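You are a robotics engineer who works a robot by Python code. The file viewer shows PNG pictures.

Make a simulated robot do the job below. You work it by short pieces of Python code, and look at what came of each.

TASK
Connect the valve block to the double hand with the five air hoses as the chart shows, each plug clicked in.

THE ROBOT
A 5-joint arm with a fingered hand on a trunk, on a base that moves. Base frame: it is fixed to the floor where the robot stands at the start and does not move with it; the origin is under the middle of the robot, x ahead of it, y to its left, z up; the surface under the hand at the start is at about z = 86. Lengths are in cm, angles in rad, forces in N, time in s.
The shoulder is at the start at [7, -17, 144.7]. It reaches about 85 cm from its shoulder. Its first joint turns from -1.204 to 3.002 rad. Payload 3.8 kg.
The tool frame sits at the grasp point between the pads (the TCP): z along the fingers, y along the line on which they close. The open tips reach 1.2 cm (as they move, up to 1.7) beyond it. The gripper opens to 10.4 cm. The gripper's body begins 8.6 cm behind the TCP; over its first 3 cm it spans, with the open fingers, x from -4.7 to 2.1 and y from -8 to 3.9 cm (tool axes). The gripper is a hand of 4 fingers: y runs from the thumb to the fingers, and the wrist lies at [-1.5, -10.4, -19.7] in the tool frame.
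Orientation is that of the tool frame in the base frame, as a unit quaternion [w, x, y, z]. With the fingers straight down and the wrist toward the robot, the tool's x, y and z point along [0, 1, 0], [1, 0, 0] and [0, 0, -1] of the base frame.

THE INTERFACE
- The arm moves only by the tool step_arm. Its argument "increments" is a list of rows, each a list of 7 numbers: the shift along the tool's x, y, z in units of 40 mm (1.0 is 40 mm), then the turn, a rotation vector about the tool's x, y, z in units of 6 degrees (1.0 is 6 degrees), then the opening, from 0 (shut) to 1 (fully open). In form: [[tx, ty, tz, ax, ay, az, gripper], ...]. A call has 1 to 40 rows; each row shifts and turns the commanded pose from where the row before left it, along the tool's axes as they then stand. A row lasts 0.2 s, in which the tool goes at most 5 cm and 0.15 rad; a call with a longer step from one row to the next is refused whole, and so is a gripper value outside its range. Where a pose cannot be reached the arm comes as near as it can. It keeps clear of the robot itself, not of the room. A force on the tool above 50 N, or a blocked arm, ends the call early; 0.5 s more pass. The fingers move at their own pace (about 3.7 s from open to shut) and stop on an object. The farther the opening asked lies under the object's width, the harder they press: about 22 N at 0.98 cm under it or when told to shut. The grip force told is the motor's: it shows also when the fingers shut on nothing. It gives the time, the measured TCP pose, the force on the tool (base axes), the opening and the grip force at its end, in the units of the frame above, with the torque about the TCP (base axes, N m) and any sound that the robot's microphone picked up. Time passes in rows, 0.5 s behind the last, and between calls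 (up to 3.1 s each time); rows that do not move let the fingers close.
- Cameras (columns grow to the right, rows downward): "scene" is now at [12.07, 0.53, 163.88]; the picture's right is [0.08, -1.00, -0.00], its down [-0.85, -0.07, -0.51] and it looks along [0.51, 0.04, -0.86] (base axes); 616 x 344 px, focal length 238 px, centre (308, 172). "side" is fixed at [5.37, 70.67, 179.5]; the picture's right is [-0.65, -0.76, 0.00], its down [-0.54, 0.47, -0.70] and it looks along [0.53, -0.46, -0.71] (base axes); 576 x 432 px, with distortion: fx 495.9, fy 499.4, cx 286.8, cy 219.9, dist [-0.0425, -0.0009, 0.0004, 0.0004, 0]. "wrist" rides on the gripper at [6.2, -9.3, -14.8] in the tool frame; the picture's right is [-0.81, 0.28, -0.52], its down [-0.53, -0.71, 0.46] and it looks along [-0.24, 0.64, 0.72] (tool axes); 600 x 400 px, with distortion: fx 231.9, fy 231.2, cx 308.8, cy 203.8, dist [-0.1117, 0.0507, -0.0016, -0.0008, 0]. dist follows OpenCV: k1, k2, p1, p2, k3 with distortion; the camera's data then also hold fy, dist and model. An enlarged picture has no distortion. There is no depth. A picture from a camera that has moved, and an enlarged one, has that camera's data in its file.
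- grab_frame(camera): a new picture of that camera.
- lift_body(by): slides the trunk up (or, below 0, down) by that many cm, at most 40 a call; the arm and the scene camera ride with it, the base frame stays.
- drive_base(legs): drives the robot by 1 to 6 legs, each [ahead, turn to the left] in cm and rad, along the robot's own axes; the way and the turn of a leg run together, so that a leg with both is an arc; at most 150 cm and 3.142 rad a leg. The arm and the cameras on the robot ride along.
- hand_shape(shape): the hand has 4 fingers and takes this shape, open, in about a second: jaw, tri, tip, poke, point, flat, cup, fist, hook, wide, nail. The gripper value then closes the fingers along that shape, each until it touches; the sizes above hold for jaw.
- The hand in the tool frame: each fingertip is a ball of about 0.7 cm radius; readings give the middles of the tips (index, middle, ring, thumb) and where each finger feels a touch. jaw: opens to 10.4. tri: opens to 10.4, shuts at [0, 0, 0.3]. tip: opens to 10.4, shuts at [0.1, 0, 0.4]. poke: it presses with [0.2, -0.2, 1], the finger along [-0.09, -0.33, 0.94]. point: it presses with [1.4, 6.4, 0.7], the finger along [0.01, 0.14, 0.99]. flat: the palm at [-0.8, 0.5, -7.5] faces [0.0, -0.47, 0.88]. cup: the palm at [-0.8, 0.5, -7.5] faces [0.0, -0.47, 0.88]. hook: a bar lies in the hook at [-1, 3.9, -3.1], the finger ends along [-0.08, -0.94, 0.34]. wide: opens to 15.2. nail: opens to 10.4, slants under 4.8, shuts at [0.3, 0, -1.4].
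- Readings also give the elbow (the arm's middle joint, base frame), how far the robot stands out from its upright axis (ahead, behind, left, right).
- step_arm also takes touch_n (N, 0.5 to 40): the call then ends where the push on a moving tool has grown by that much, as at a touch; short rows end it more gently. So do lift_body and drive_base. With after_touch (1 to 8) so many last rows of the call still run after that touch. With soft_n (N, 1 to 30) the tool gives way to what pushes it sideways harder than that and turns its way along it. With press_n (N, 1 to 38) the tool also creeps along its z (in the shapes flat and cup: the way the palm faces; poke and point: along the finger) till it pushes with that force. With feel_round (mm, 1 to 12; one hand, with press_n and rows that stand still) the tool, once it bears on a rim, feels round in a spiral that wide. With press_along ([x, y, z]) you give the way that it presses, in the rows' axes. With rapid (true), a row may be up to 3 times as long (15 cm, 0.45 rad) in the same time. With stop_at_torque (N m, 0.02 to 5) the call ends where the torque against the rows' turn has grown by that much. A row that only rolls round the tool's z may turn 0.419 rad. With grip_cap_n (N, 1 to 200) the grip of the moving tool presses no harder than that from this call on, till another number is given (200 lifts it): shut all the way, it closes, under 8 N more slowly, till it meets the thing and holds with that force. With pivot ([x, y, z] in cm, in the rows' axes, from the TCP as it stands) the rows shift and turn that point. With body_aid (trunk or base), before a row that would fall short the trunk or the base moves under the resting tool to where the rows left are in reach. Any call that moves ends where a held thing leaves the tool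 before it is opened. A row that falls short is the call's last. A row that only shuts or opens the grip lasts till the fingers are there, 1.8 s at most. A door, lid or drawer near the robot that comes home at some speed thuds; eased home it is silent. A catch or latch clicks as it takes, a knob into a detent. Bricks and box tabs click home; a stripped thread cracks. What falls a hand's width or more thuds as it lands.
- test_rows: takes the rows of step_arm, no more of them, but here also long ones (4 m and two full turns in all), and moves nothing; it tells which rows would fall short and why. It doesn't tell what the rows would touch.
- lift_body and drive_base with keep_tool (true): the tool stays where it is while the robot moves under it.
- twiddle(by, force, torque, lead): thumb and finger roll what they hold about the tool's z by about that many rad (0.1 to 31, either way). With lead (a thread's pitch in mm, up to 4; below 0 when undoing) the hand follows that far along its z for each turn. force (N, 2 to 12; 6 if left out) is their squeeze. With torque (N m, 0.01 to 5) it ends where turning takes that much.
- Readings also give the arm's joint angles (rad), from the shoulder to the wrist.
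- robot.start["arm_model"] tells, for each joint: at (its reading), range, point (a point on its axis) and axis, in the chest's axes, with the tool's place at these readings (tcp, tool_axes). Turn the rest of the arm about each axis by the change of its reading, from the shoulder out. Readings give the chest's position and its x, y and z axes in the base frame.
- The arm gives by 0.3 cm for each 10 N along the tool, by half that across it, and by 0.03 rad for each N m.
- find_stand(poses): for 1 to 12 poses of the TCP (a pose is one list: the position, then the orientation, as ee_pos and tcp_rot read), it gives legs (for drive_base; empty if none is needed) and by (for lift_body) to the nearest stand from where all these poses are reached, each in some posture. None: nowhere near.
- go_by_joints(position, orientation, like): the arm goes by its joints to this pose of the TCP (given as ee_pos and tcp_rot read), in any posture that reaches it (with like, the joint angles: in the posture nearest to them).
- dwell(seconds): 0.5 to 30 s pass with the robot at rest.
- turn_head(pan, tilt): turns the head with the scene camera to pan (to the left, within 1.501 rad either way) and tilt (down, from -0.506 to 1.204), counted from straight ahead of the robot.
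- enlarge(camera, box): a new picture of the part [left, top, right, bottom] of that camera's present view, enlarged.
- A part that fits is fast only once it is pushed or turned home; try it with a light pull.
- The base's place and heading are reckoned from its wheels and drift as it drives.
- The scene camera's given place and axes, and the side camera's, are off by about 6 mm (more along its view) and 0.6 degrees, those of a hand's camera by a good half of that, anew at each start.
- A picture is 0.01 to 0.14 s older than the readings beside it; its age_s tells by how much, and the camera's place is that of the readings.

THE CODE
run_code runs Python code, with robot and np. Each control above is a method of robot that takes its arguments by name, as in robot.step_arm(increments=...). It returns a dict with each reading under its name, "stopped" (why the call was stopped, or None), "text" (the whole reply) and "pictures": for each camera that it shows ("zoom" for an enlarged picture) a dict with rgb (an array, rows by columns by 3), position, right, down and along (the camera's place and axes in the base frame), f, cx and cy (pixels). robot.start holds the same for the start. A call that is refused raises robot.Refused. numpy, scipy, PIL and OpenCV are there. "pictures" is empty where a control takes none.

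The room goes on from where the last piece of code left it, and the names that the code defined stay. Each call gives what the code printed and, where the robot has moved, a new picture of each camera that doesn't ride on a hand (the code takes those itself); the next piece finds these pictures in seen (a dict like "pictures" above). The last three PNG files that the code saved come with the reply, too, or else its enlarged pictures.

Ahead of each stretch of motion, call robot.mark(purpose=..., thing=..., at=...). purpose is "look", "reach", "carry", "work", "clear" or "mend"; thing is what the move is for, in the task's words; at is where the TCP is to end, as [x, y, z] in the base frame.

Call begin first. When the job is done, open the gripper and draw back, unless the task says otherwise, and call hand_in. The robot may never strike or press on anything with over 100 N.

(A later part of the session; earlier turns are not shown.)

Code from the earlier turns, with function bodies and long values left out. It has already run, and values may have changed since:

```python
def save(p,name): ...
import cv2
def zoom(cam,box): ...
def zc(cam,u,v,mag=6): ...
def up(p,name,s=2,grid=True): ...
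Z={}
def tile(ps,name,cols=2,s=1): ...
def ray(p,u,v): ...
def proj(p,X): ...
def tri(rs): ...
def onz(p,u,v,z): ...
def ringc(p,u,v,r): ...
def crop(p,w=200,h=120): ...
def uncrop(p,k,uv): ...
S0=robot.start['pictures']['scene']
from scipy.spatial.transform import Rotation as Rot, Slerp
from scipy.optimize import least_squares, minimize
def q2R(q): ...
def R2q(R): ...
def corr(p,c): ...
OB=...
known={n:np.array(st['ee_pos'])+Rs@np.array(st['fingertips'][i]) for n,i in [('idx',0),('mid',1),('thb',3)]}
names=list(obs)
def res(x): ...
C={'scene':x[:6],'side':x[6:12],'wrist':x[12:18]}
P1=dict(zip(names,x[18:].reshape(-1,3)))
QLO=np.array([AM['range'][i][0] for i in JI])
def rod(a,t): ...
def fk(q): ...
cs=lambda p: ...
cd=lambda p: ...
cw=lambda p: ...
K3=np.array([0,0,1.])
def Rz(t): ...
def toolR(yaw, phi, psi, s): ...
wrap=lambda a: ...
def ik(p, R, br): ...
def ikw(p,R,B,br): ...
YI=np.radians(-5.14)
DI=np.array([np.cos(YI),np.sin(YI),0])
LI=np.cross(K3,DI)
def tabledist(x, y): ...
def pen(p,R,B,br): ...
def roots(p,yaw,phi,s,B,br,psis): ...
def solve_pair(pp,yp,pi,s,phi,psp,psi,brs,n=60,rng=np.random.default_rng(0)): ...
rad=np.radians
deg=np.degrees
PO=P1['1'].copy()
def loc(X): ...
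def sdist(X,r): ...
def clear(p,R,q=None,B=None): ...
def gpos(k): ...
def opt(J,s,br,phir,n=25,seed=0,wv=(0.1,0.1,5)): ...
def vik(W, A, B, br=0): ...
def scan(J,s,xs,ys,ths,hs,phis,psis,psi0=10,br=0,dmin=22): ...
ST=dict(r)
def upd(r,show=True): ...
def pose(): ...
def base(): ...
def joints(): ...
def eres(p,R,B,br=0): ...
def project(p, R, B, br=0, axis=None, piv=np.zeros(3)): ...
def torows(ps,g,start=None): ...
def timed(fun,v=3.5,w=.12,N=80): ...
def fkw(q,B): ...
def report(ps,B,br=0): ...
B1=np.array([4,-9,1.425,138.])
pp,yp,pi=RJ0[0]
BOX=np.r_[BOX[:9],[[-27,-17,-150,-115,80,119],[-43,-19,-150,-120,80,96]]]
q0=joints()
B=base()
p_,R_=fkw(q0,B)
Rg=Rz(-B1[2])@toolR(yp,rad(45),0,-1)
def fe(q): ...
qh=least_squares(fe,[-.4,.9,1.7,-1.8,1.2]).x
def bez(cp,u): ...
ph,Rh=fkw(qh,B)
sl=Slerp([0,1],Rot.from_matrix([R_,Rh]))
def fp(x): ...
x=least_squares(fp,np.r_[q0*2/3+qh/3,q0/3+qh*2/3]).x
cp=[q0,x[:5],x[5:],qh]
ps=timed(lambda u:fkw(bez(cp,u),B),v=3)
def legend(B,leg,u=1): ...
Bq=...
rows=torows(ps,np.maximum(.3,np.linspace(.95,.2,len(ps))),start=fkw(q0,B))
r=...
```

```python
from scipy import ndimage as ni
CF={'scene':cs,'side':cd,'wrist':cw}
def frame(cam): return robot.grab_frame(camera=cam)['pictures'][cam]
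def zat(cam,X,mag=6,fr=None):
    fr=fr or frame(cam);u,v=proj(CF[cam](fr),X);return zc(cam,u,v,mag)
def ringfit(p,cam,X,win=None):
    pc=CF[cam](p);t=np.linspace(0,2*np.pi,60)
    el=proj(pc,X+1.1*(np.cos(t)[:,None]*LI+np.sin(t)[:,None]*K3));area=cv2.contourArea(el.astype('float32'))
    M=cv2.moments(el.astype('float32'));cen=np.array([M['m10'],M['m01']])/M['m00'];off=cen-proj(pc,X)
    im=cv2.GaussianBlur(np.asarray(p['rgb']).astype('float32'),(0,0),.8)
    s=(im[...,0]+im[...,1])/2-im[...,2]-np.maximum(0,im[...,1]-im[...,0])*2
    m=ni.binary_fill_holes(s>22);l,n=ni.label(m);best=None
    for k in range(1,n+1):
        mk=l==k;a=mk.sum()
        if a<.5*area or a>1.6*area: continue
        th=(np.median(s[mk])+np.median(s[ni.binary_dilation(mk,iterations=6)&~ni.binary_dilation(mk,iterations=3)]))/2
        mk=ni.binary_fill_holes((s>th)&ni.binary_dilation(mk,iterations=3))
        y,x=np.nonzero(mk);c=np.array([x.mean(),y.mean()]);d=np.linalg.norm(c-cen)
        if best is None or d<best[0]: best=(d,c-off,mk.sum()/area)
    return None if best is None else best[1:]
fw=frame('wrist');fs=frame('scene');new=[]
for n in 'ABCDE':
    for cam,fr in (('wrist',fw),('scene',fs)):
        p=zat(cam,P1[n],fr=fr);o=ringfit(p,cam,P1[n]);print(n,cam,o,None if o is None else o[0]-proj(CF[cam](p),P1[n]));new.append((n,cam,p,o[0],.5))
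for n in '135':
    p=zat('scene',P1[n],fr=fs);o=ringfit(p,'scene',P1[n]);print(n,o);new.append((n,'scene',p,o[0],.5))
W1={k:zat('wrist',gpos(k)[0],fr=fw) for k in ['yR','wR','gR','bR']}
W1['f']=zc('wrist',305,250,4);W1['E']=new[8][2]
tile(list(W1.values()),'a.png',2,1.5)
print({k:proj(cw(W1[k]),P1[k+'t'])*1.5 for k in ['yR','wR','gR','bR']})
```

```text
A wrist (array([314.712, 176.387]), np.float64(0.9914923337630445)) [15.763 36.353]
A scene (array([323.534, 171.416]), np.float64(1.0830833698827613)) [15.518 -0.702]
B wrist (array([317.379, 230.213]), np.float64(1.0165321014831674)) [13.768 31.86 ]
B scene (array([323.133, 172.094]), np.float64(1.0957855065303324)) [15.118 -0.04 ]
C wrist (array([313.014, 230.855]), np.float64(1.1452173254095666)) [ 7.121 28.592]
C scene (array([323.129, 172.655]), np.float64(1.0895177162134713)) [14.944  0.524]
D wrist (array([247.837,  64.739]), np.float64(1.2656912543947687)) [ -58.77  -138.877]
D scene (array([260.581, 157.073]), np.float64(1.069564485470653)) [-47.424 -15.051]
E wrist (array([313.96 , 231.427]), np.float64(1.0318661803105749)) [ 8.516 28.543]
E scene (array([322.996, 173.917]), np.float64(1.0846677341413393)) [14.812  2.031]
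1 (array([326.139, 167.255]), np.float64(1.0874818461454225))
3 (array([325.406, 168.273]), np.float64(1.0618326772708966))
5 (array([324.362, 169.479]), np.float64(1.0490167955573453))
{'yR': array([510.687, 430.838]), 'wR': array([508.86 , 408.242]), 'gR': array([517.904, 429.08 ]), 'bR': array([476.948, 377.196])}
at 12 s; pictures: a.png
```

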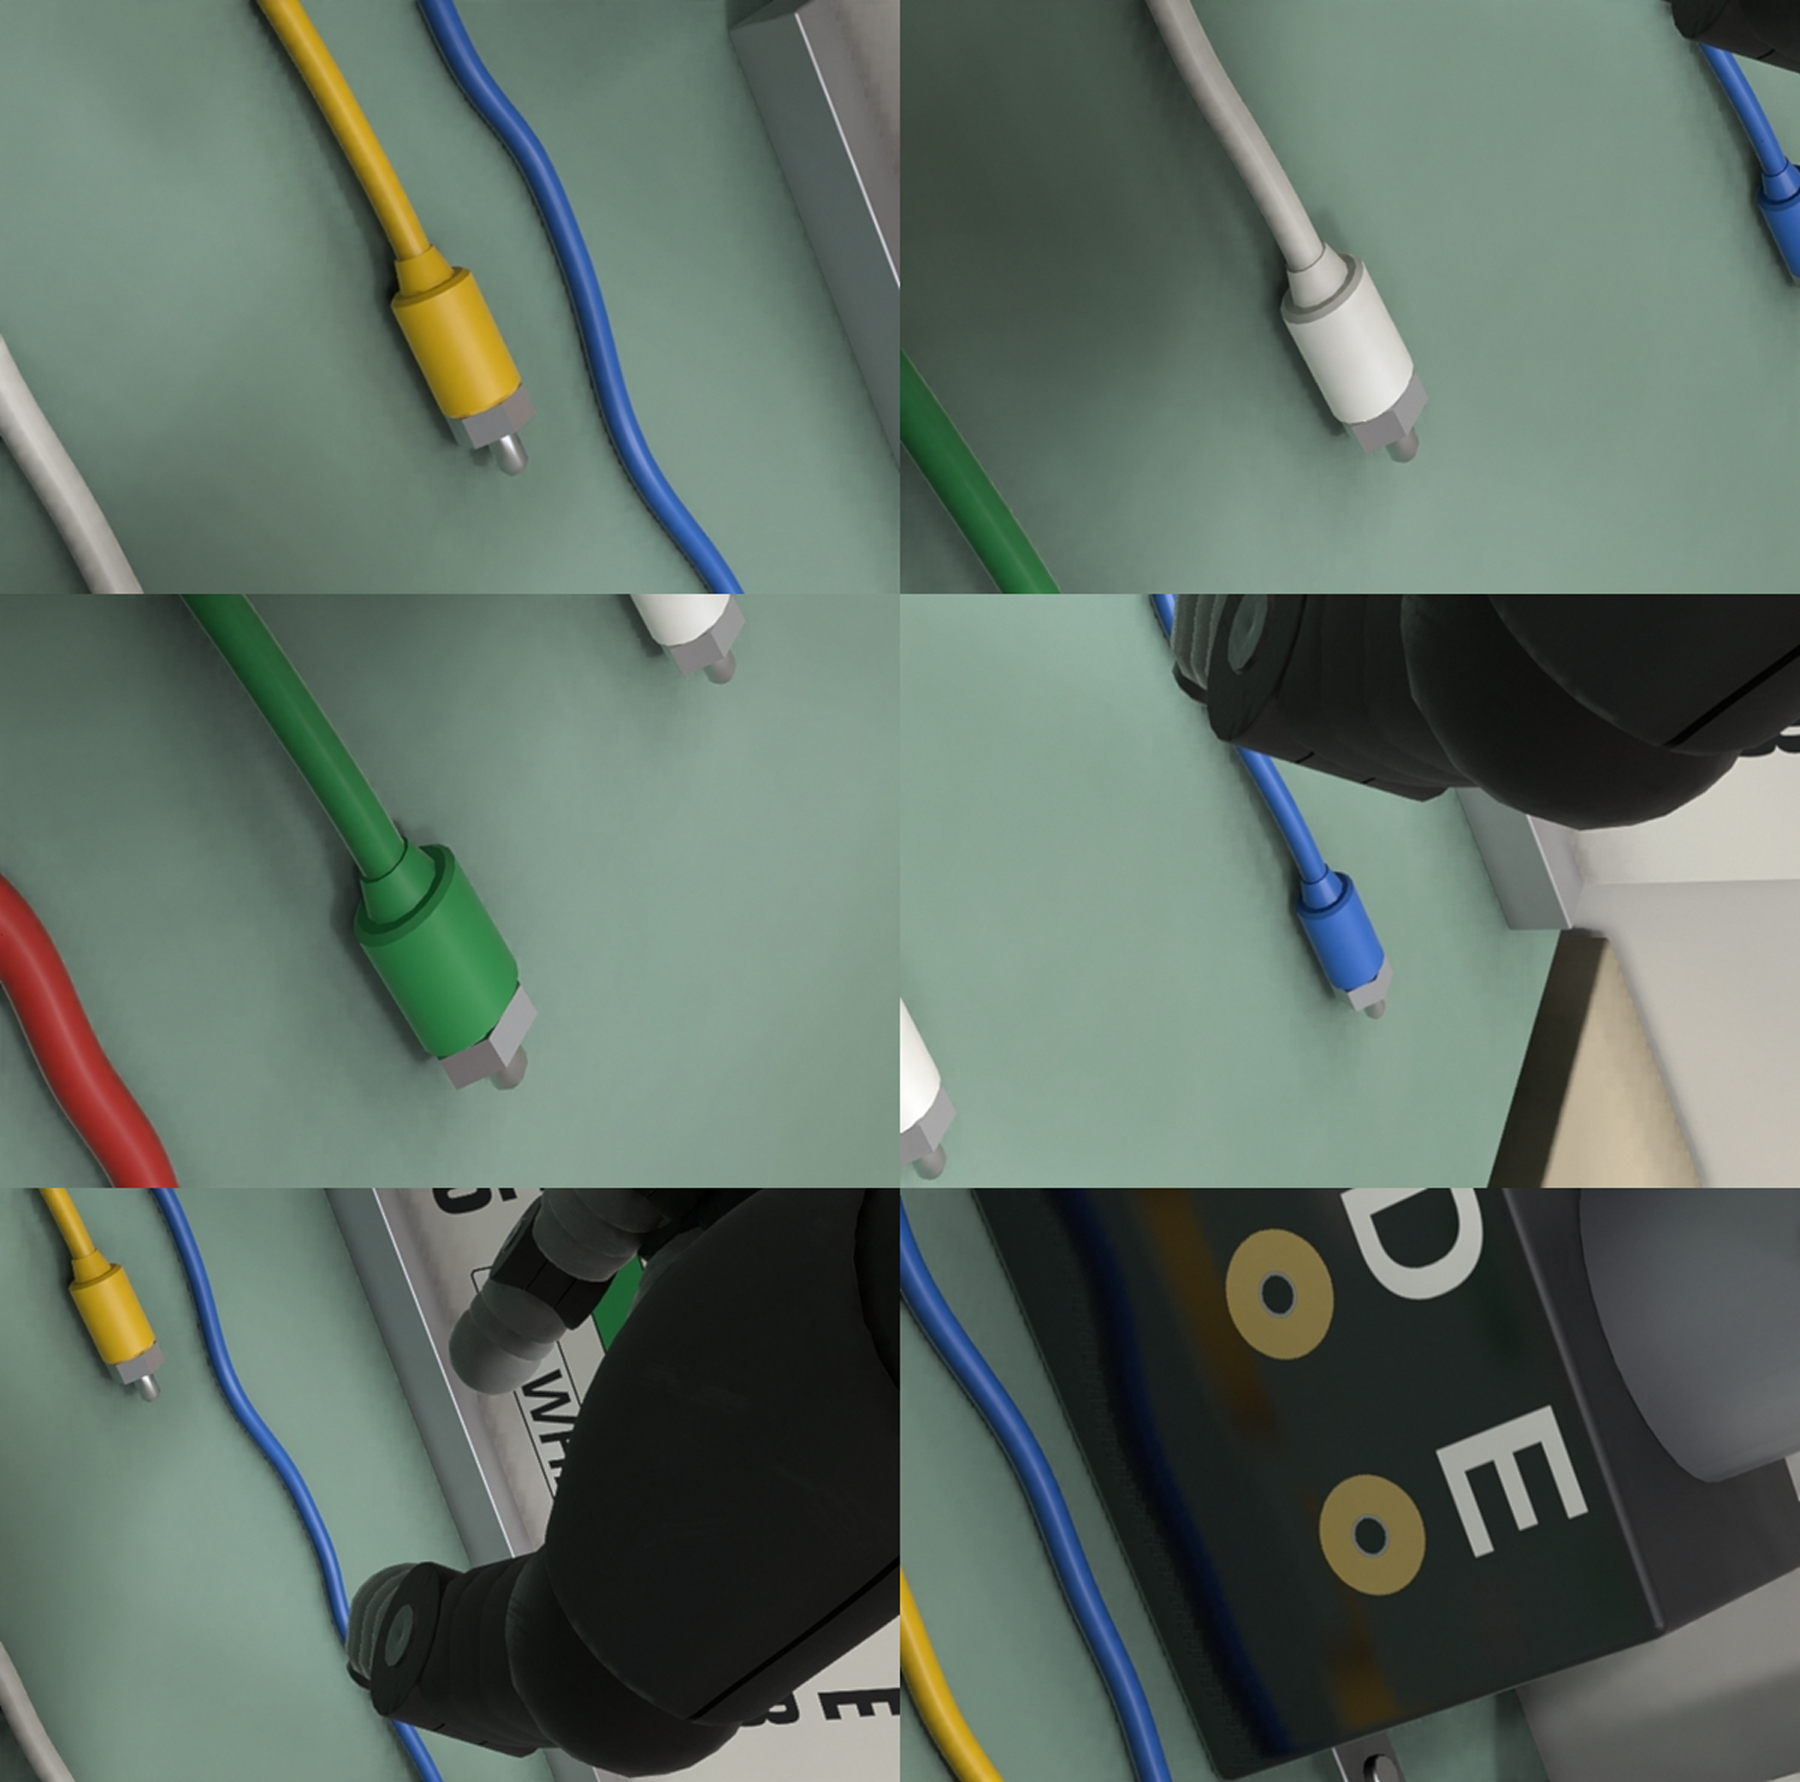

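```python
def holes(p,cam,X):
    pc=CF[cam](p);t=np.linspace(0,2*np.pi,60)
    area=cv2.contourArea(proj(pc,X+.37*(np.cos(t)[:,None]*LI+np.sin(t)[:,None]*K3)).astype('float32'))
    im=cv2.GaussianBlur(np.asarray(p['rgb']).astype('float32'),(0,0),.7)
    s=(im[...,0]+im[...,1])/2-im[...,2]-np.maximum(0,im[...,1]-im[...,0])*2
    out=[]
    for th in (38,28,20):
        m=s>th;l,n=ni.label(ni.binary_fill_holes(m)&~m)
        for k in range(1,n+1):
            y,x=np.nonzero(l==k)
            if .45*area<len(x)<1.7*area:
                c=np.array([x.mean(),y.mean()])
                if all(np.linalg.norm(c-o[0])>5 for o in out): out.append((c,len(x)/area))
    cen=proj(pc,X);out.sort(key=lambda o:np.linalg.norm(o[0]-cen))
    return out
OB2=[o+(0,'v0'+o[1]) for o in OB]
for n,cam,p,uv,s in new:
    h=holes(p,cam,P1[n])[0];print(n,cam,h,h[0]-uv);OB2.append((n,cam,p,h[0],.6,1,'v1'+cam))
for k,t,rr in [('yR',(514,467),(413,253)),('wR',(1406-900,453),(1305-900,255)),('gR',(511,1076-594),(383,857-594)),('bR',(1377-900,1012-594),(1315-900,871-594))]:
    OB2.append((k+'t','wrist',W1[k],np.array(t)/1.5,2,1,'v1wrist'))
    if k!='bR':OB2.append((k+'r','wrist',W1[k],np.array(rr)/1.5,2,1,'v1wrist'))
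PIV=np.array([70,20,0.])
def drift(X,d): return Rz(rad(d[2]))@(X-PIV)+PIV+[d[0],d[1],0]
def BA():
    global C,P1,DR
    ns=max(o[5] for o in OB2);views=sorted({o[6] for o in OB2 if o[1]!='side'});nn=len(names)*3
    def res(x):
        Cc={'scene':x[:6],'side':x[6:12],'wrist':x[12:18]}
        P=dict(zip(names,x[18:18+nn].reshape(-1,3)));P.update(known)
        D=np.r_[np.zeros(3),x[18+nn:18+nn+3*ns]].reshape(-1,3);V=dict(zip(views,x[18+nn+3*ns:].reshape(-1,6)))
        r=[]
        for n,c,p,uv,s,k,v in OB2: r+=list((proj(corr(p,Cc[c]+V.get(v,0)),drift(P[n],D[k]))-uv)/s)
        r+=list(x[:12]/np.tile([.4,.4,.7,.4,.4,.4],2))+list(x[12:18]/np.array([.22,.22,.35,.22,.22,.22]))
        for v in views: r+=list(V[v]/np.array([.02,.02,.02,.05,.05,.05]))
        for g,s in [([n for n in names if len(n)==1],0.005),([n for n in names if len(n)==3],0.05),([n for n in names if 'bot' in n],0.15)]:
            z=np.array([P[n][2] for n in g]);r+=list((z-z.mean())/s)
        return np.array(r)
    x0=np.r_[C['scene'],C['side'],C['wrist'],np.concatenate([P1[n] for n in names]),np.zeros(3*ns+6*len(views))]
    so=least_squares(res,x0,max_nfev=8);x=so.x;sd=np.sqrt(np.diag(np.linalg.inv(so.jac.T@so.jac)))
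    C={'scene':x[:6],'side':x[6:12],'wrist':x[12:18]};P1=dict(zip(names,x[18:18+nn].reshape(-1,3)));DR=np.r_[np.zeros(3),x[18+nn:18+nn+3*ns]].reshape(-1,3)
    print('cost',so.cost,len(so.fun)-len(x),C,'sd',sd[12:18],DR)
    print([(o[0],o[6],np.round(so.fun[2*i:2*i+2],1).tolist()) for i,o in enumerate(OB2) if abs(so.fun[2*i:2*i+2]).max()>2])
BA()
PC={n:drift(P1[n],DR[-1]) for n in P1}
for n in list('ABCDE')+['yRt','yRr','gRt','wRt','bRt','rRt','hand bot left']: print(n,PC[n])
print(np.linalg.norm(PC['A']-PC['E'])/4,deg(np.arctan2(*(PC['1']-PC['E'])[1::-1])))
```

```text
A wrist (array([314.033, 174.873]), 1.2551556400635302) [-0.678 -1.513]
A scene (array([323.176, 172.   ]), 1.2214527671415298) [-0.358  0.584]
B wrist (array([316.166, 229.664]), 1.2005129737635696) [-1.213 -0.549]
B scene (array([322.766, 172.531]), 1.1210223986356793) [-0.367  0.438]
C wrist (array([316.202, 231.701]), 1.193484918478082) [3.187 0.846]
C scene (array([322.873, 173.349]), 1.0777078999130822) [-0.256  0.694]
D wrist (array([315.557, 232.021]), 1.20575361298924) [ 67.72  167.282]
D scene (array([322.681, 173.754]), 1.1505589432457743) [62.1   16.681]
E wrist (array([313.098, 231.436]), 1.2601729209139154) [-0.862  0.009]
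E scene (array([322.857, 174.471]), 1.1356481102527711) [-0.139  0.555]
1 scene (array([325.795, 167.75 ]), 0.9378335047457224) [-0.343  0.495]
3 scene (array([325.08, 168.64]), 1.0180153341844178) [-0.326  0.367]
5 scene (array([324.267, 169.933]), 1.163954230346822) [-0.095  0.454]
cost 16.499338493682593 129 {'scene': array([-0.22 , -0.147,  0.623,  0.484, -0.74 , -0.668]), 'side': array([-0.174,  0.048, -0.063,  0.093,  0.271, -0.078]), 'wrist': array([ 0.029, -0.13 ,  0.064, -0.086, -0.082, -0.092])} sd [0.069 0.072 0.133 0.125 0.119 0.093] [[ 0.     0.     0.   ]
 [ 0.074 -0.891 -0.803]]
[]
A [76.617 27.34  91.413]
B [76.158 22.856 91.413]
C [75.697 18.377 91.413]
D [75.234 13.896 91.413]
E [74.776  9.414 91.413]
yRt [67.537 -2.487 86.705]
yRr [67.831  2.002 86.732]
gRt [ 51.591 -14.216  86.725]
wRt [ 58.092 -14.524  86.729]
bRt [ 70.399 -26.425  86.741]
rRt [ 46.026 -26.286  86.745]
hand bot left [77.034 30.605 86.047]
4.505049317263953 84.14443628730066
at 12 s; pictures: none, as the robot has not moved
```

```python
def setframe():
    global YI,DI,LI,PO
    d=PC['1']-PC['E'];YI=np.arctan2(d[1],d[0])-np.pi/2;DI=np.array([np.cos(YI),np.sin(YI),0]);LI=np.cross(K3,DI);PO=PC['1'].copy()
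setframe();ZP=86.74
# plug: c = middle of sleeve, d = unit axis toward the pin
PM=dict(r=.76,h=1.16,tip=2.8)
def circ(c,d,s,r,n=36):
    a=np.cross(d,[.1,.2,1]);a/=np.linalg.norm(a);b=np.cross(d,a);t=np.linspace(0,2*np.pi,n,endpoint=False)[:,None]
    return c+s*d+r*(np.cos(t)*a+np.sin(t)*b)
def parts(m): r,h,t=m['r'],m['h'],m['tip'];return [[(h,r-.06),(h-.08,r),(-h+.1,r),(-h,r-.1)],[(-h,.54),(-h-.6,.36)],[(h,r-.03),(h+.62,r-.03)],[(h+.62,.27),(t-.2,.27),(t,.12)]]
def hull(pc,c,d,pt): return cv2.convexHull(proj(pc,np.concatenate([circ(c,d,s,r) for s,r in pt])).astype('float32'))[:,0]
def overlay(pc,c,d,im=None):
    im=np.ascontiguousarray(pc['rgb'] if im is None else im).astype('uint8').copy()
    for pt in parts(PM): cv2.polylines(im,[np.round(hull(pc,c,d,pt)*16).astype('int32')],True,(255,0,255),1,cv2.LINE_AA,4)
    return im
def cmask(p,col):
    hsv=cv2.cvtColor(cv2.GaussianBlur(np.asarray(p['rgb']).astype('uint8'),(0,0),.7),cv2.COLOR_RGB2HSV).astype(int);H,S,V=hsv[...,0],hsv[...,1],hsv[...,2]
    fg={'y':(H>15)&(H<33)&(S>140)&(V>60),'b':(H>98)&(H<120)&(S>105)&(V>40),'r':((H<8)|(H>170))&(S>110)&(V>50),'g':(H>58)&(H<80)&(S>118)&(V>45),'w':(S<32)&(V>150)}[col]
    bg=(H>50)&(H<90)&(S>25)&(S<100)&(V>50)&~fg
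    return fg,bg
def psd(poly,pts):
    e=np.roll(poly,-1,0)-poly;n=np.c_[e[:,1],-e[:,0]];n/=np.linalg.norm(n,axis=1)[:,None]+1e-9
    if ((poly.mean(0)-poly)*n).sum(1).mean()>0:n=-n
    return (pts@n.T-(poly*n).sum(1)).max(1)
def edgepts(p,col,allow_occ=False):
    fg,bg=cmask(p,col);fg=ni.binary_fill_holes(ni.binary_closing(fg,iterations=2))
    f2=cv2.resize(cv2.GaussianBlur(fg.astype('float32'),(0,0),1),None,fx=3,fy=3)>.5
    e=f2&~ni.binary_erosion(f2);y,x=np.nonzero(e);pts=np.c_[x,y][::3]/3-1/3
    near=ni.distance_transform_edt(~bg)[np.clip(pts[:,1].round().astype(int),0,fg.shape[0]-1),np.clip(pts[:,0].round().astype(int),0,fg.shape[1]-1)]<4
    return pts,near
def dvec(yaw,pitch=0): return np.array([np.cos(yaw)*np.cos(pitch),np.sin(yaw)*np.cos(pitch),np.sin(pitch)])
def fit_table(pc,col,c0,yaw0,free=False):
    fg,bg=cmask(pc,col);dt=ni.distance_transform_edt(ni.binary_fill_holes(ni.binary_closing(fg,iterations=2)))
    sc=pc['f']/((c0-pc['position'])@pc['along']);u=proj(pc,c0);yy,xx=np.mgrid[:fg.shape[0],:fg.shape[1]];dt[(xx-u[0])**2+(yy-u[1])**2>(3*sc)**2]=0
    y,x=np.nonzero(dt>.85*dt.max());c=onz(pc,x.mean(),y.mean(),ZP);pts,near=edgepts(pc,col)
    x=np.r_[c[:2],yaw0,PM['r'],PM['h']][:5 if free else 3]
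    def f(x,pts):
        m=dict(PM,r=x[3],h=x[4]) if free else PM;c=np.r_[x[:2],ZP];d=dvec(x[2]);P=parts(m)
        return np.minimum(psd(hull(pc,c,d,P[0]).astype(float),pts),psd(hull(pc,c,d,P[1]).astype(float),pts))
    for th in (.35,.15,.08):
        sel=pts[abs(f(x,pts))<th*sc];so=least_squares(f,x,args=(sel,),loss='soft_l1',f_scale=1,jac=lambda x,s:np.array([(f(x+e*2e-3,s)-f(x-e*2e-3,s))/4e-3 for e in np.eye(len(x))]).T);x=so.x
    return x,np.abs(so.fun).mean(),len(sel)
ims=[];PL={}
for k in ['yR','wR','gR','bR']:
    c0,y0=gpos(k);c0=drift(c0,DR[-1]);pc=cw(W1[k]);x,e,n=fit_table(pc,k[0],c0,y0,True);c=np.r_[x[:2],ZP];PL[k]=(c,x[2])
    print(k,x,deg(x[2]),e,n,'tip',np.linalg.norm(PC[k+'t']-c));ims.append(overlay(pc,c,dvec(x[2]))[100:350,180:430])
tile(ims,'a.png',2,3)
def choose(c,yaw,port,s,phir=(42,5),psi0=6,B=None,wh=.05,wf=None,wt=None,show=True,psp0=0):
    B0=base() if B is None else B
    def Bx(x): return legend(B0+[0,0,0,x[3]],[x[4] if wf else 0,x[5] if wt else 0])
    def f(x,sh=False):
        B=Bx(x);r=[]
        for i,(p,R) in enumerate([(c+[0,0,.3],toolR(yaw,x[0],x[1],s)),(port-2.2*DI,toolR(YI,x[0],x[2],s)),(c+[0,0,5],toolR(yaw,x[0],x[1],s)),(port-6*DI+[0,0,3],toolR(YI,x[0],x[2],s))]):
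            o=pen(p,R,B,0)
            if o is None: r+=[100,30];continue
            r+=[o[1]*300*(i<2),max(0,.12-o[2])*50+max(0,.5-o[0][2])*20]
            if sh and i<2: print(o)
        return np.array(r+[(x[0]-rad(phir[0]))/rad(phir[1]),(x[1]-rad(psp0))/rad(1),(x[2]-rad(psi0))/rad(12),x[3]*wh,x[4]*(wf or 1),x[5]*(wt or 1),max(0,B[3]-148.3)*10])
    so=min((least_squares(f,[rad(phir[0]),0,.1,h,0,0],x_scale=[.1,.1,.1,5,5,.1]) for h in (0,-7,4)),key=lambda s:s.cost);x=so.x
    if show: print('cost %.1f'%so.cost,'phi,psp,psi',deg(x[:3]),'dh,df,dt',x[3:]);f(x,True)
    return x
xg=choose(*PL['yR'],PC['A'],-1)
for k,n in zip(['gR','bR','wR'],'BCD'): choose(*PL[k],PC[n],-1)
```

```text
yR [67.712  0.207 -1.634  0.725  1.171] -93.60385283183213 0.3088405375144863 259 tip 2.6999951184697664
wR [ 58.383 -12.37   -1.693   0.697   1.296] -97.01436246418363 0.6438599654335749 236 tip 2.1729063298473044
gR [ 51.868 -11.534  -1.667   0.712   1.191] -95.50174559657165 0.6504624485222437 327 tip 2.696714212387006
bR [ 70.551 -23.683  -1.632   0.727   1.187] -93.51665516908403 0.25875130156733533 191 tip 2.746143076212356
cost 0.7 phi,psp,psi [44.308  0.046 -6.319] dh,df,dt [-6.077  0.     0.   ]
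(array([-0.142,  0.793,  1.209, -1.639,  1.088]), np.float64(-2.5662004794040544e-05), np.float64(0.3678370003677329))
(array([-0.013,  0.818,  1.147, -0.381,  0.072]), np.float64(8.038639764785082e-05), np.float64(1.1121208626063466))
cost 0.4 phi,psp,psi [42.669  0.099 -3.845] dh,df,dt [-3.568  0.     0.   ]
(array([-0.668,  0.681,  1.761, -1.795,  1.49 ]), np.float64(-2.890190999476117e-05), np.float64(0.21230363305268907))
(array([-0.14 ,  0.851,  1.171, -0.346,  0.156]), np.float64(5.8235210585604294e-05), np.float64(1.011432636812787))
cost 0.3 phi,psp,psi [45.46  -0.234  8.247] dh,df,dt [3.514 0.    0.   ]
(array([-0.378,  0.745,  0.645, -0.92 ,  1.247]), np.float64(0.00013941922323571865), np.float64(0.6099905309012521))
(array([-0.061,  0.731,  0.957, -0.338, -0.113]), np.float64(-2.042108297354465e-05), np.float64(0.9218057433361657))
cost 0.0 phi,psp,psi [42.175 -0.003  5.438] dh,df,dt [1.73 0.   0.  ]
(array([-0.515,  0.674,  1.361, -1.523,  1.417]), np.float64(1.5317824585781362e-06), np.float64(0.4843400140450589))
(array([-0.306,  0.853,  1.15 , -0.323,  0.159]), np.float64(3.3363871257340927e-06), np.float64(0.8461716976110703))
at 12 s; pictures: a.png
```

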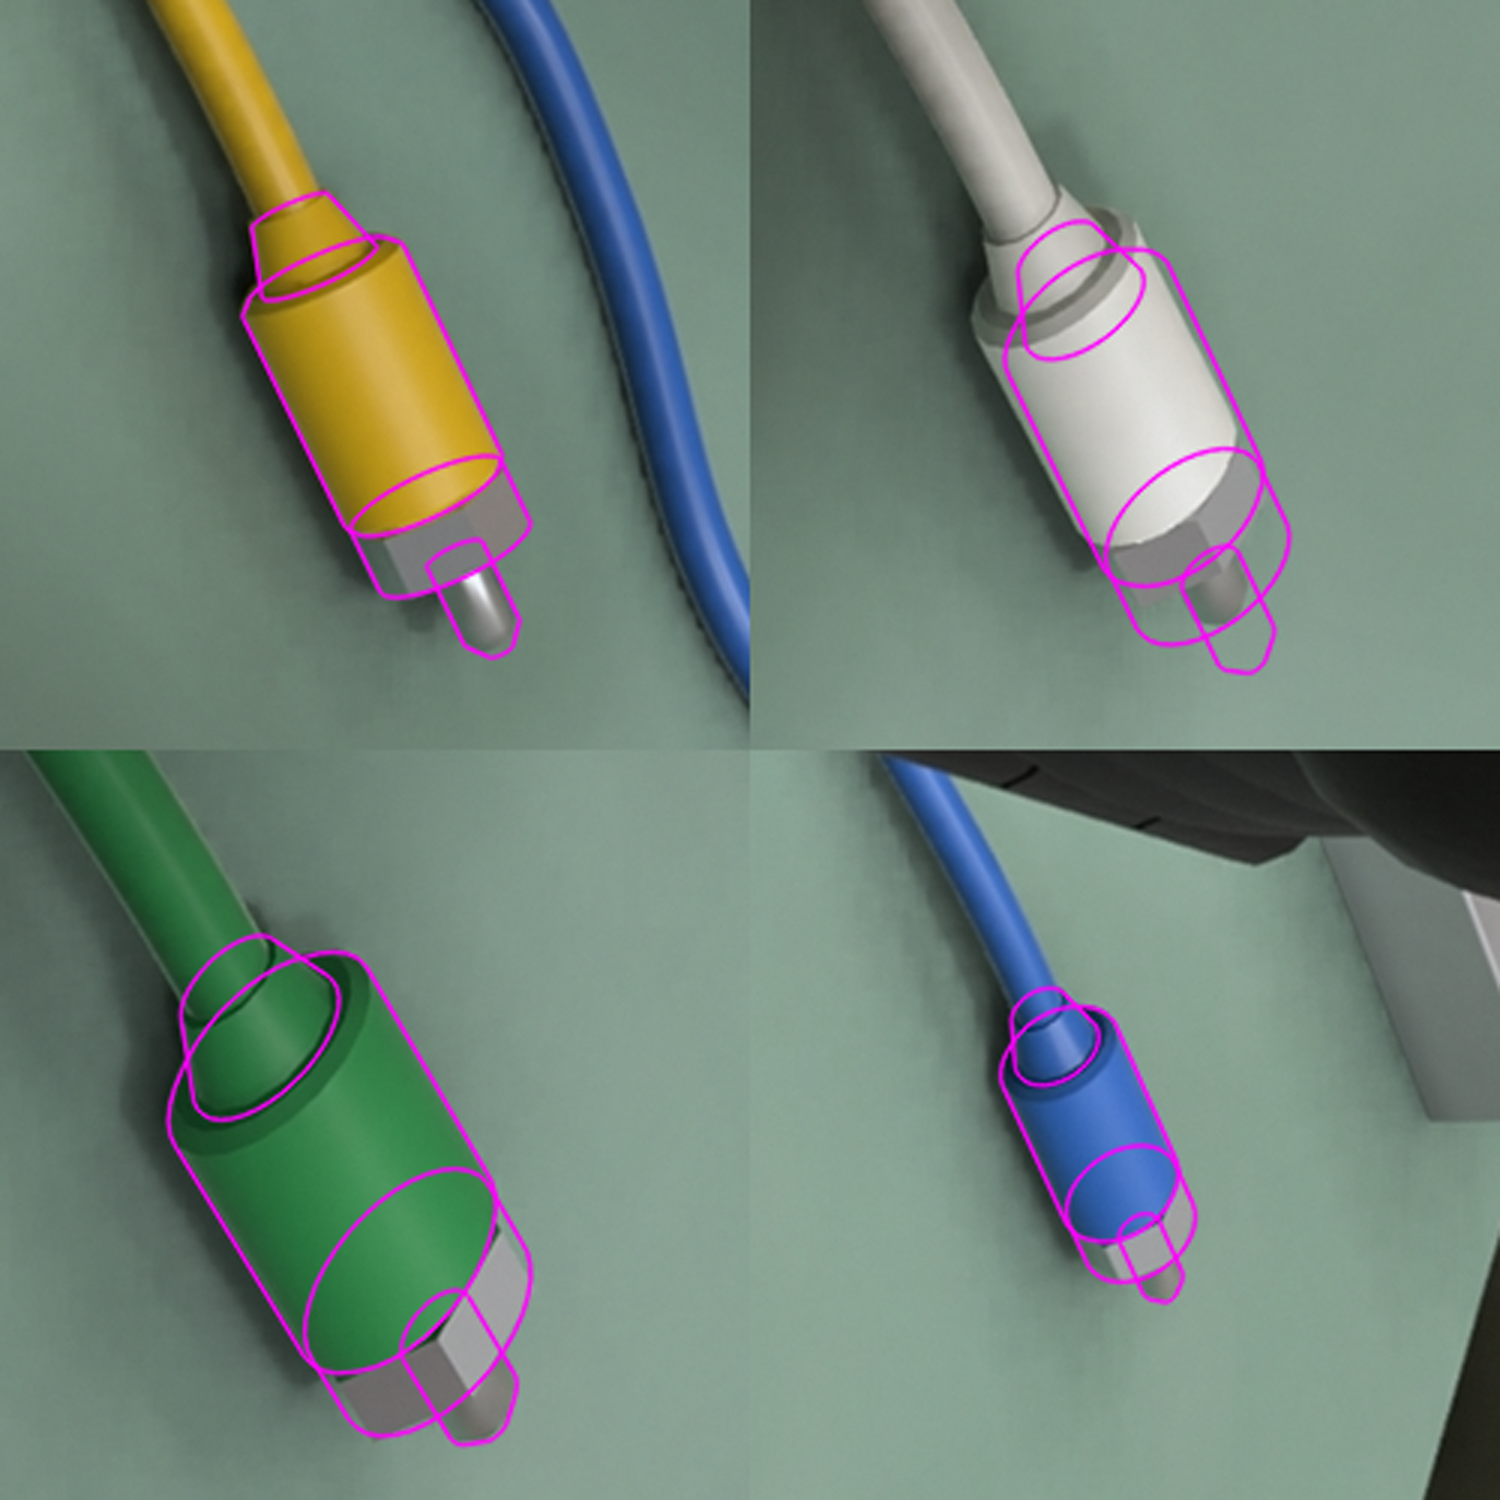

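```python
PM=dict(r=.715,h=1.185,tip=2.78);ZP=86.7
PIN=np.array([0.03,-0.06,0.35])
def go(fun,g,v=3.5,w=.12,dry=False,show=True,**kw):
    ps=timed(fun,v,w);B=base();report(ps,B)
    gs=g(np.arange(1,len(ps)+1)/len(ps)) if callable(g) else g
    rows=torows(ps,gs);t=robot.test_rows(increments=rows)['text']
    if 'every row' not in t or dry: print(t);return None
    global CMD
    CMD=ps[-1]
    r=upd(robot.step_arm(increments=rows,**kw),show);p,R=pose()
    print('err',p-CMD[0],deg(Rot.from_matrix(R@CMD[1].T).as_rotvec()),r['stopped']);return r
def curve(cps,R1,ease=lambda u:u,start=None,B=None):
    p0,R0=start or pose();B=base() if B is None else B;sl=Slerp([0,1],Rot.from_matrix([R0,R1]))
    return lambda u:project(bez([p0]+list(cps),u),sl(float(np.clip(ease(u),0,1))).as_matrix(),B)
robot.mark(purpose='reach',thing='yellow air hose, right plug',at=[67.7,0.45,87.0])
upd(robot.lift_body(by=-6.1))
c,yaw=PL['yR'];phi=xg[0]
pg,Rg=project(c,toolR(yaw,phi,0,-1),base(),axis=dvec(yaw),piv=PIN);print(pg,deg(Rot.from_matrix(Rg@toolR(yaw,phi,0,-1).T).as_rotvec()))
r=go(curve([pg+[0,0,6],pg+[0,0,2]],Rg),.29)
fw=frame('wrist');p=zat('wrist',c,fr=fw);pc=cw(p);x,e,n=fit_table(pc,'y',c,yaw);print(x,deg(x[2]),e,n)
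tile([fw,overlay(pc,np.r_[x[:2],ZP],dvec(x[2])),zat('side',c),zat('scene',c)],'a.png',2,1.5)
```

```text
clock: 13.1
ee_pos: [55.05, 2.41, 96.47]
tcp_rot: [0.251, 0.581, 0.767, -0.106]
force: [-0.2, 0.3, -0.3]
wrist_torque: [-0.01, -0.02, 0.01]
finger_gap: 3.06
gripper_force: 0.1
fingertips: [[-0.02, 2.21, 0.4], [-0.7, -0.4, -4.71], [-2.52, -0.71, -5.58], [0.04, -2.34, 0.27]]
joint angles: [-0.714, 1.014, 0.0, 2.201, 0.0, -1.845, 1.517]
robot x, y, heading: [3.84, -8.93, 1.419]
chest position: [3.9, -8.89, 138.63]
[67.786  0.426 87.011] [0.003 0.044 0.   ]
rows 8 qmin [-0.701  0.82   1.277 -1.836  1.087] qmax [-0.164  1.013  2.163 -1.709  1.507] dq 0.18 hand clr 2.37 arm clr 11.5 e 0.0
clock: 15.2
ee_pos: [67.79, 0.56, 88.97]
tcp_rot: [0.274, 0.674, 0.629, -0.275]
force: [0.3, -1.1, 0.7]
wrist_torque: [-0.02, 0.01, 0.01]
finger_gap: 3.06
gripper_force: 0.0
fingertips: [[-0.02, 2.21, 0.4], [-0.7, -0.4, -4.71], [-2.52, -0.71, -5.58], [0.04, -2.34, 0.27]]
joint angles: [-0.166, 0.82, 0.0, 1.278, 0.0, -1.705, 1.089]
joints allow a turn about the tool's z of: [0.0, 0.0]
robot x, y, heading: [3.84, -8.93, 1.419]
chest position: [3.92, -8.92, 138.63]
err [ 0.004  0.134 -0.041] [0.11  0.012 0.045] None
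[67.791  0.504 -1.635] -93.66616963041433 0.9579011795772006 424
at 15 s; pictures: scene, side, a.png
```

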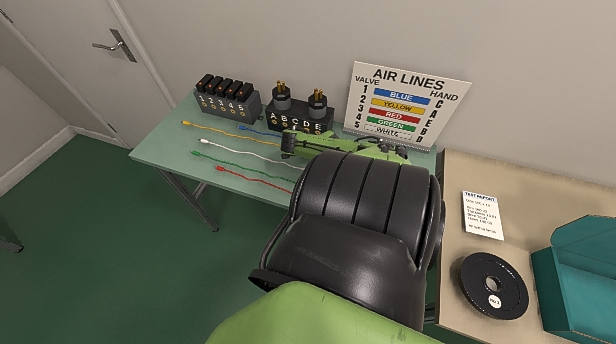

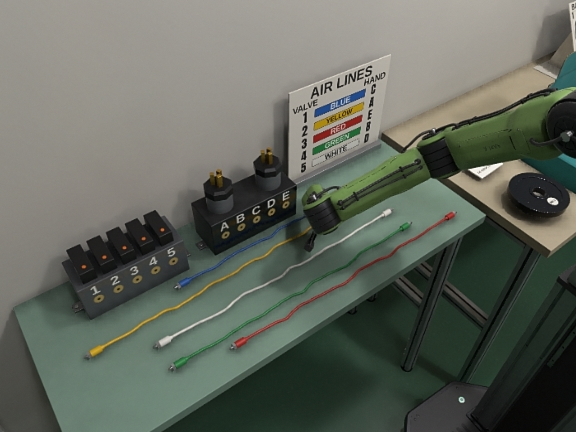

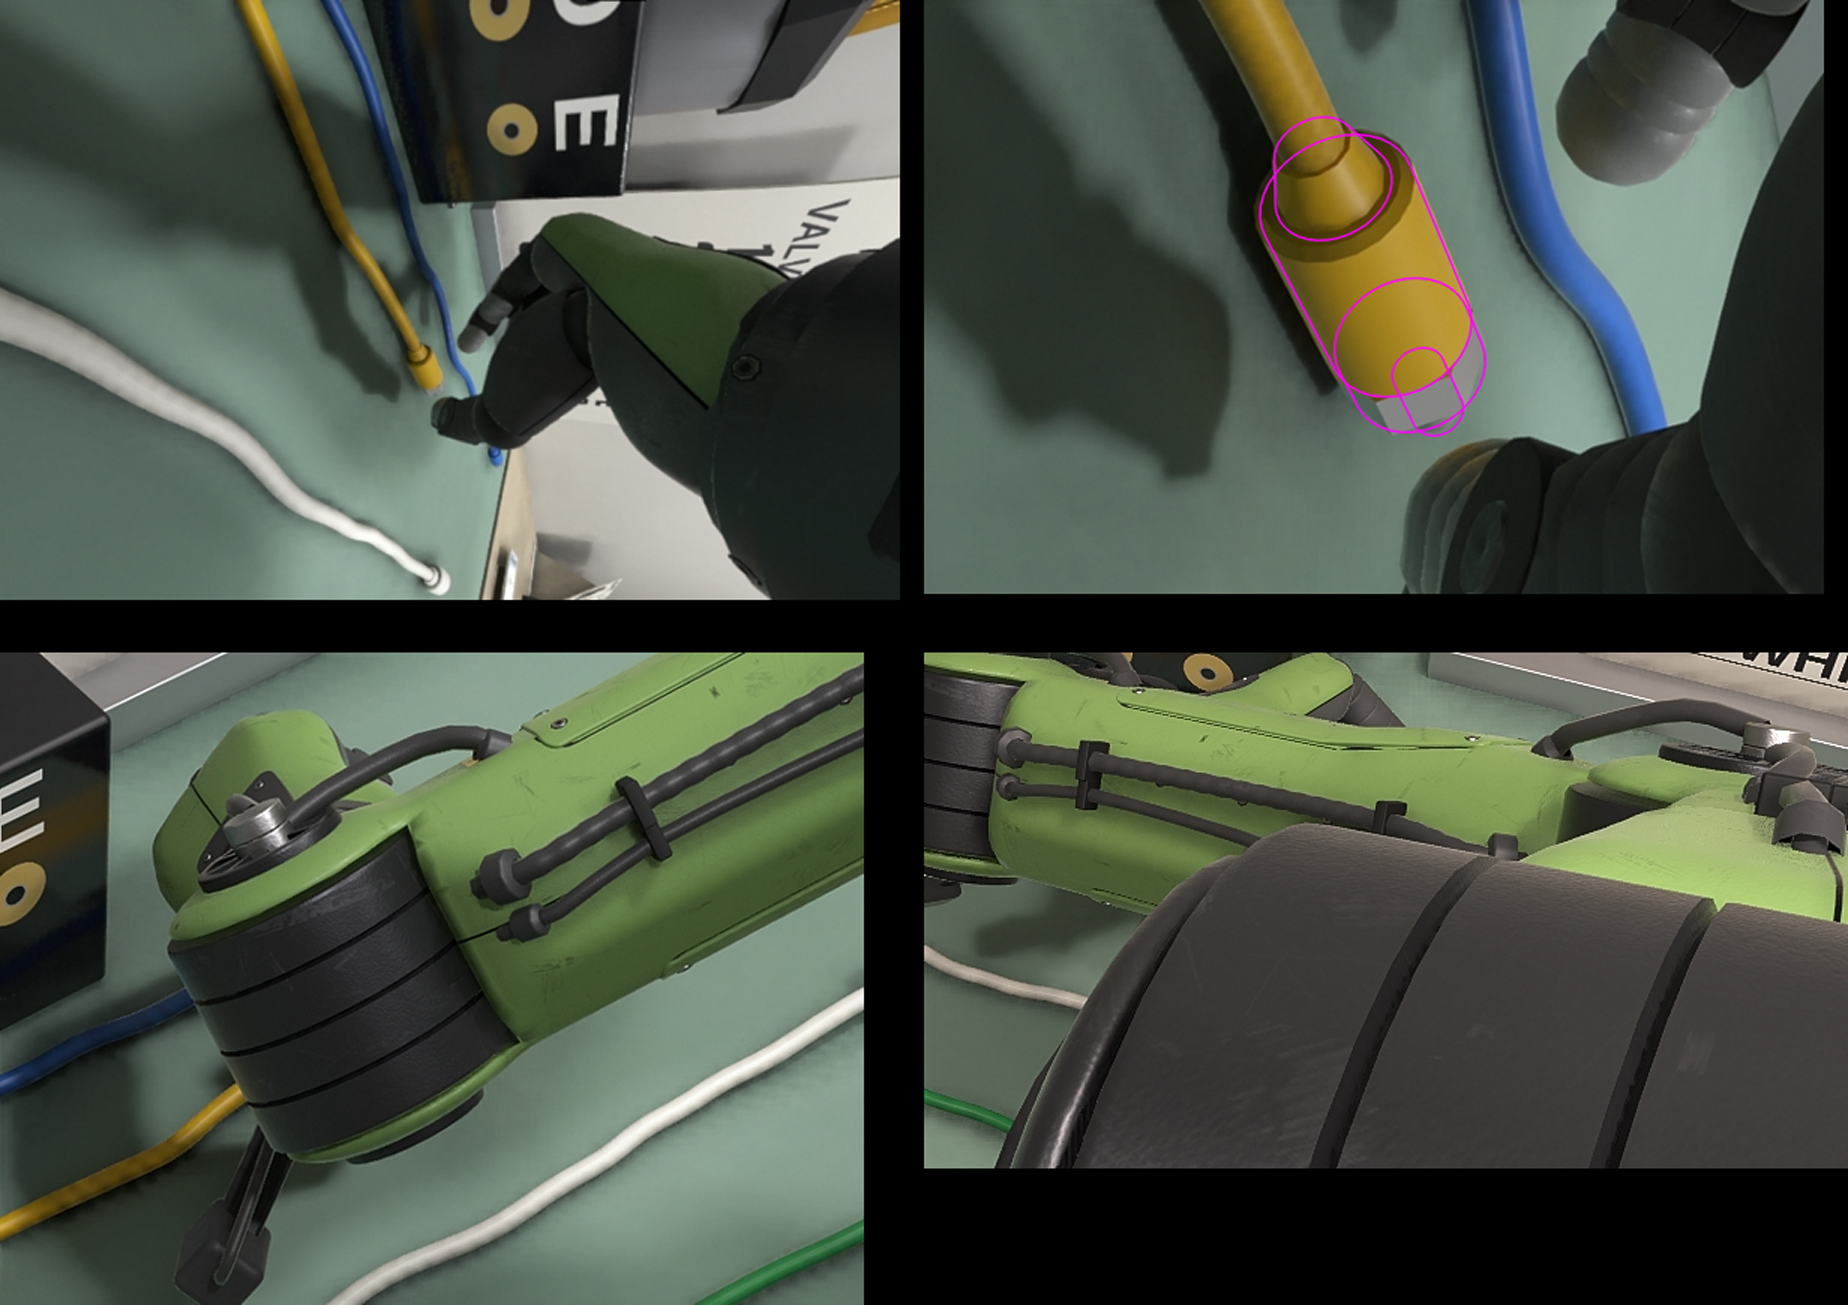

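```python
print(new[8][2]['position'],W1['yR']['position'],new[0][2]['position'])
def onface(pc,uv,P):
    o,d=ray(pc,*uv);return o+d*((P-o)@DI)/(d@DI)
fs=frame('scene')
for n,cam,fr in [('E','wrist',fw),('D','wrist',fw),('A','scene',fs),('E','scene',fs),('1','scene',fs)]:
    p=zat(cam,PC[n],fr=fr);h=holes(p,cam,PC[n])
    if h: print(n,cam,h[0],h[0][0]-proj(CF[cam](p),PC[n]),onface(CF[cam](p),h[0][0],PC[n])-PC[n])
print(fit_table(pc,'y',c,yaw,True))
```

```text
[ 41.08  11.26 110.78] [ 41.08  11.26 110.78] [ 41.08  11.26 110.78]
E wrist (array([290.52 , 180.845]), 1.2062311435678124) [ -4.561 -22.968] [ 0.026  0.256 -0.032]
A scene (array([307.11 , 171.767]), 1.1343530073227779) [-0.973 -0.28 ] [ 0.007  0.067 -0.006]
E scene (array([307.141, 171.718]), 1.082613213656928) [-0.849 -0.261] [ 0.006  0.056 -0.004]
1 scene (array([307.321, 171.981]), 0.993968492119178) [-0.775 -0.001] [ 0.007  0.065 -0.031]
(array([67.791,  0.487, -1.645,  0.711,  1.153]), np.float64(0.9268437139933868), 435)
at 15 s; pictures: 095_zoom.png, 096_zoom.png, 097_zoom.png
```

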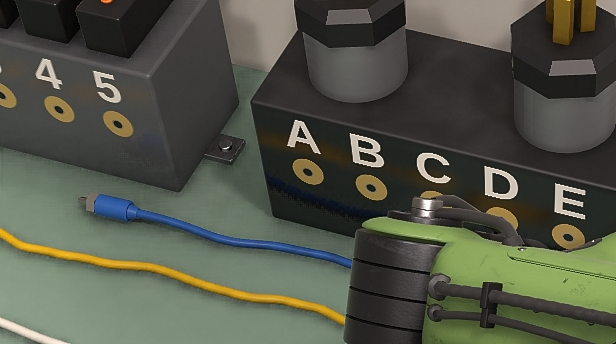

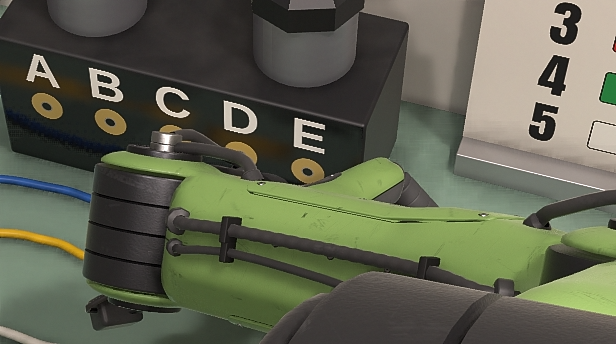

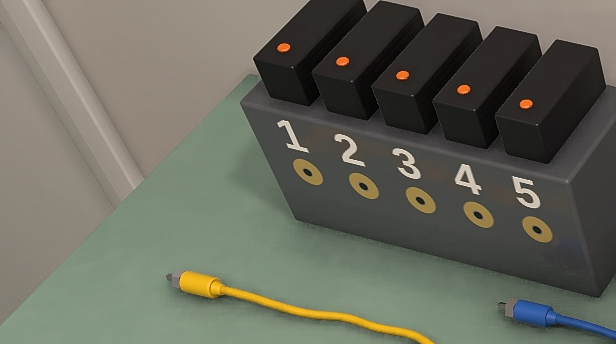

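```python
c=np.array([67.79,0.49,ZP]);yaw=rad(-93.8)
pg,Rg=project(c-[0,0,.15],toolR(yaw,phi,0,-1),base(),axis=dvec(yaw),piv=PIN)
r=go(curve([pg+[0,0,.8],pg],Rg),.29,v=.4,touch_n=2.5)
p,R=pose();print([p+R@np.array(ST['fingertips'][i]) for i in (0,3)])
tile([zc('wrist',305,250)],'a.png',1,1.5)
```

```text
rows 8 qmin [-0.158  0.788  1.186 -1.703  1.07 ] qmax [-0.12   0.817  1.271 -1.633  1.085] dq 0.02 hand clr 0.59 arm clr 10.0 e 0.0
clock: 17.4
ee_pos: [67.83, 0.45, 87.11]
tcp_rot: [0.259, 0.672, 0.634, -0.281]
force: [0.8, 0.4, 0.2]
wrist_torque: [0.03, -0.02, 0.06]
finger_gap: 3.06
gripper_force: 0.1
fingertips: [[-0.02, 2.21, 0.4], [-0.7, -0.4, -4.71], [-2.52, -0.71, -5.58], [0.04, -2.34, 0.27]]
touch: [[0.33, 2.42, 1.31], -, -, -]
joint angles: [-0.133, 0.794, 0.0, 1.197, 0.0, -1.641, 1.072]
joints allow a turn about the tool's z of: [0.0, 0.0]
robot x, y, heading: [3.84, -8.93, 1.419]
chest position: [3.88, -8.92, 138.63]
stopped in row 8: the force on the tool changed by as much as was asked; the commanded pose now lies on the row's line, as far along as the tool got
err [-0.038 -0.258  0.289] [-0.65  -0.215  0.279] stopped in row 8: the force on the tool changed by as much as was asked; the commanded pose now lies on the row's line, as far along as the tool got
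[array([70.015,  0.018, 86.823]), array([65.483,  0.432, 86.91 ])]
at 17 s; pictures: scene, side, a.png
```

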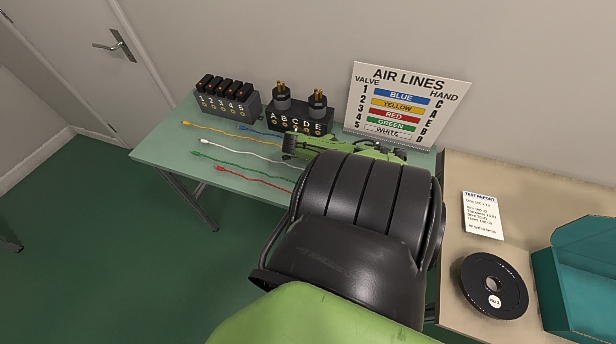

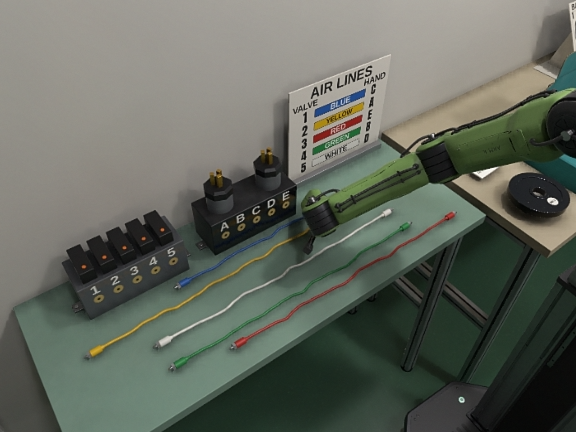

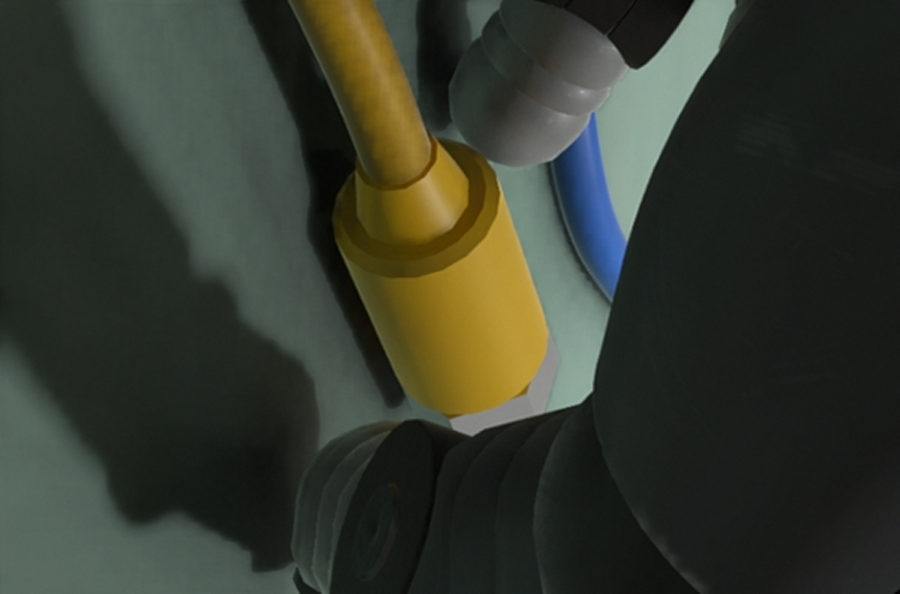

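```python
r=upd(robot.step_arm(increments=[[0,0,0,0,0,0,0]]*3))
p,R=pose();print([p+R@np.array(ST['fingertips'][i]) for i in (0,3)])
pz=zc('wrist',305,250);pc=cw(pz);x,e,n=fit_table(pc,'y',c,yaw);print(x,deg(x[2]),e,n,R.T@(np.r_[x[:2],ZP]-p))
tile([pz,overlay(pc,np.r_[x[:2],ZP],dvec(x[2]))],'a.png',2,1.5)
```

```text
clock: 19.5
ee_pos: [67.78, 0.55, 87.19]
tcp_rot: [0.259, 0.673, 0.634, -0.28]
force: [0.3, -0.9, 1.7]
mean force: [0.32, -0.22, 2.1]
wrist_torque: [-0.02, -0.05, 0.01]
finger_gap: 0.8
gripper_force: 22.3
fingertips: [[0.13, 0.89, 0.52], [-0.78, -0.27, -5.71], [-2.5, -0.62, -6.41], [-0.19, -1.38, 0.15]]
touch: [[0.21, 0.55, 0.57], -, -, [0.05, -0.87, 0.33]]
joint angles: [-0.133, 0.794, 0.0, 1.204, 0.0, -1.646, 1.072]
joints allow a turn about the tool's z of: [0.0, 0.0]
robot x, y, heading: [3.84, -8.93, 1.419]
chest position: [3.87, -8.93, 138.63]
[array([68.648,  0.221, 86.724]), array([66.388,  0.396, 87.226])]
[68.315  0.639 -1.583] -90.7172597040189 2.8903265487652234 119 [0.43  0.532 0.259]
at 19 s; pictures: scene, side, a.png
```

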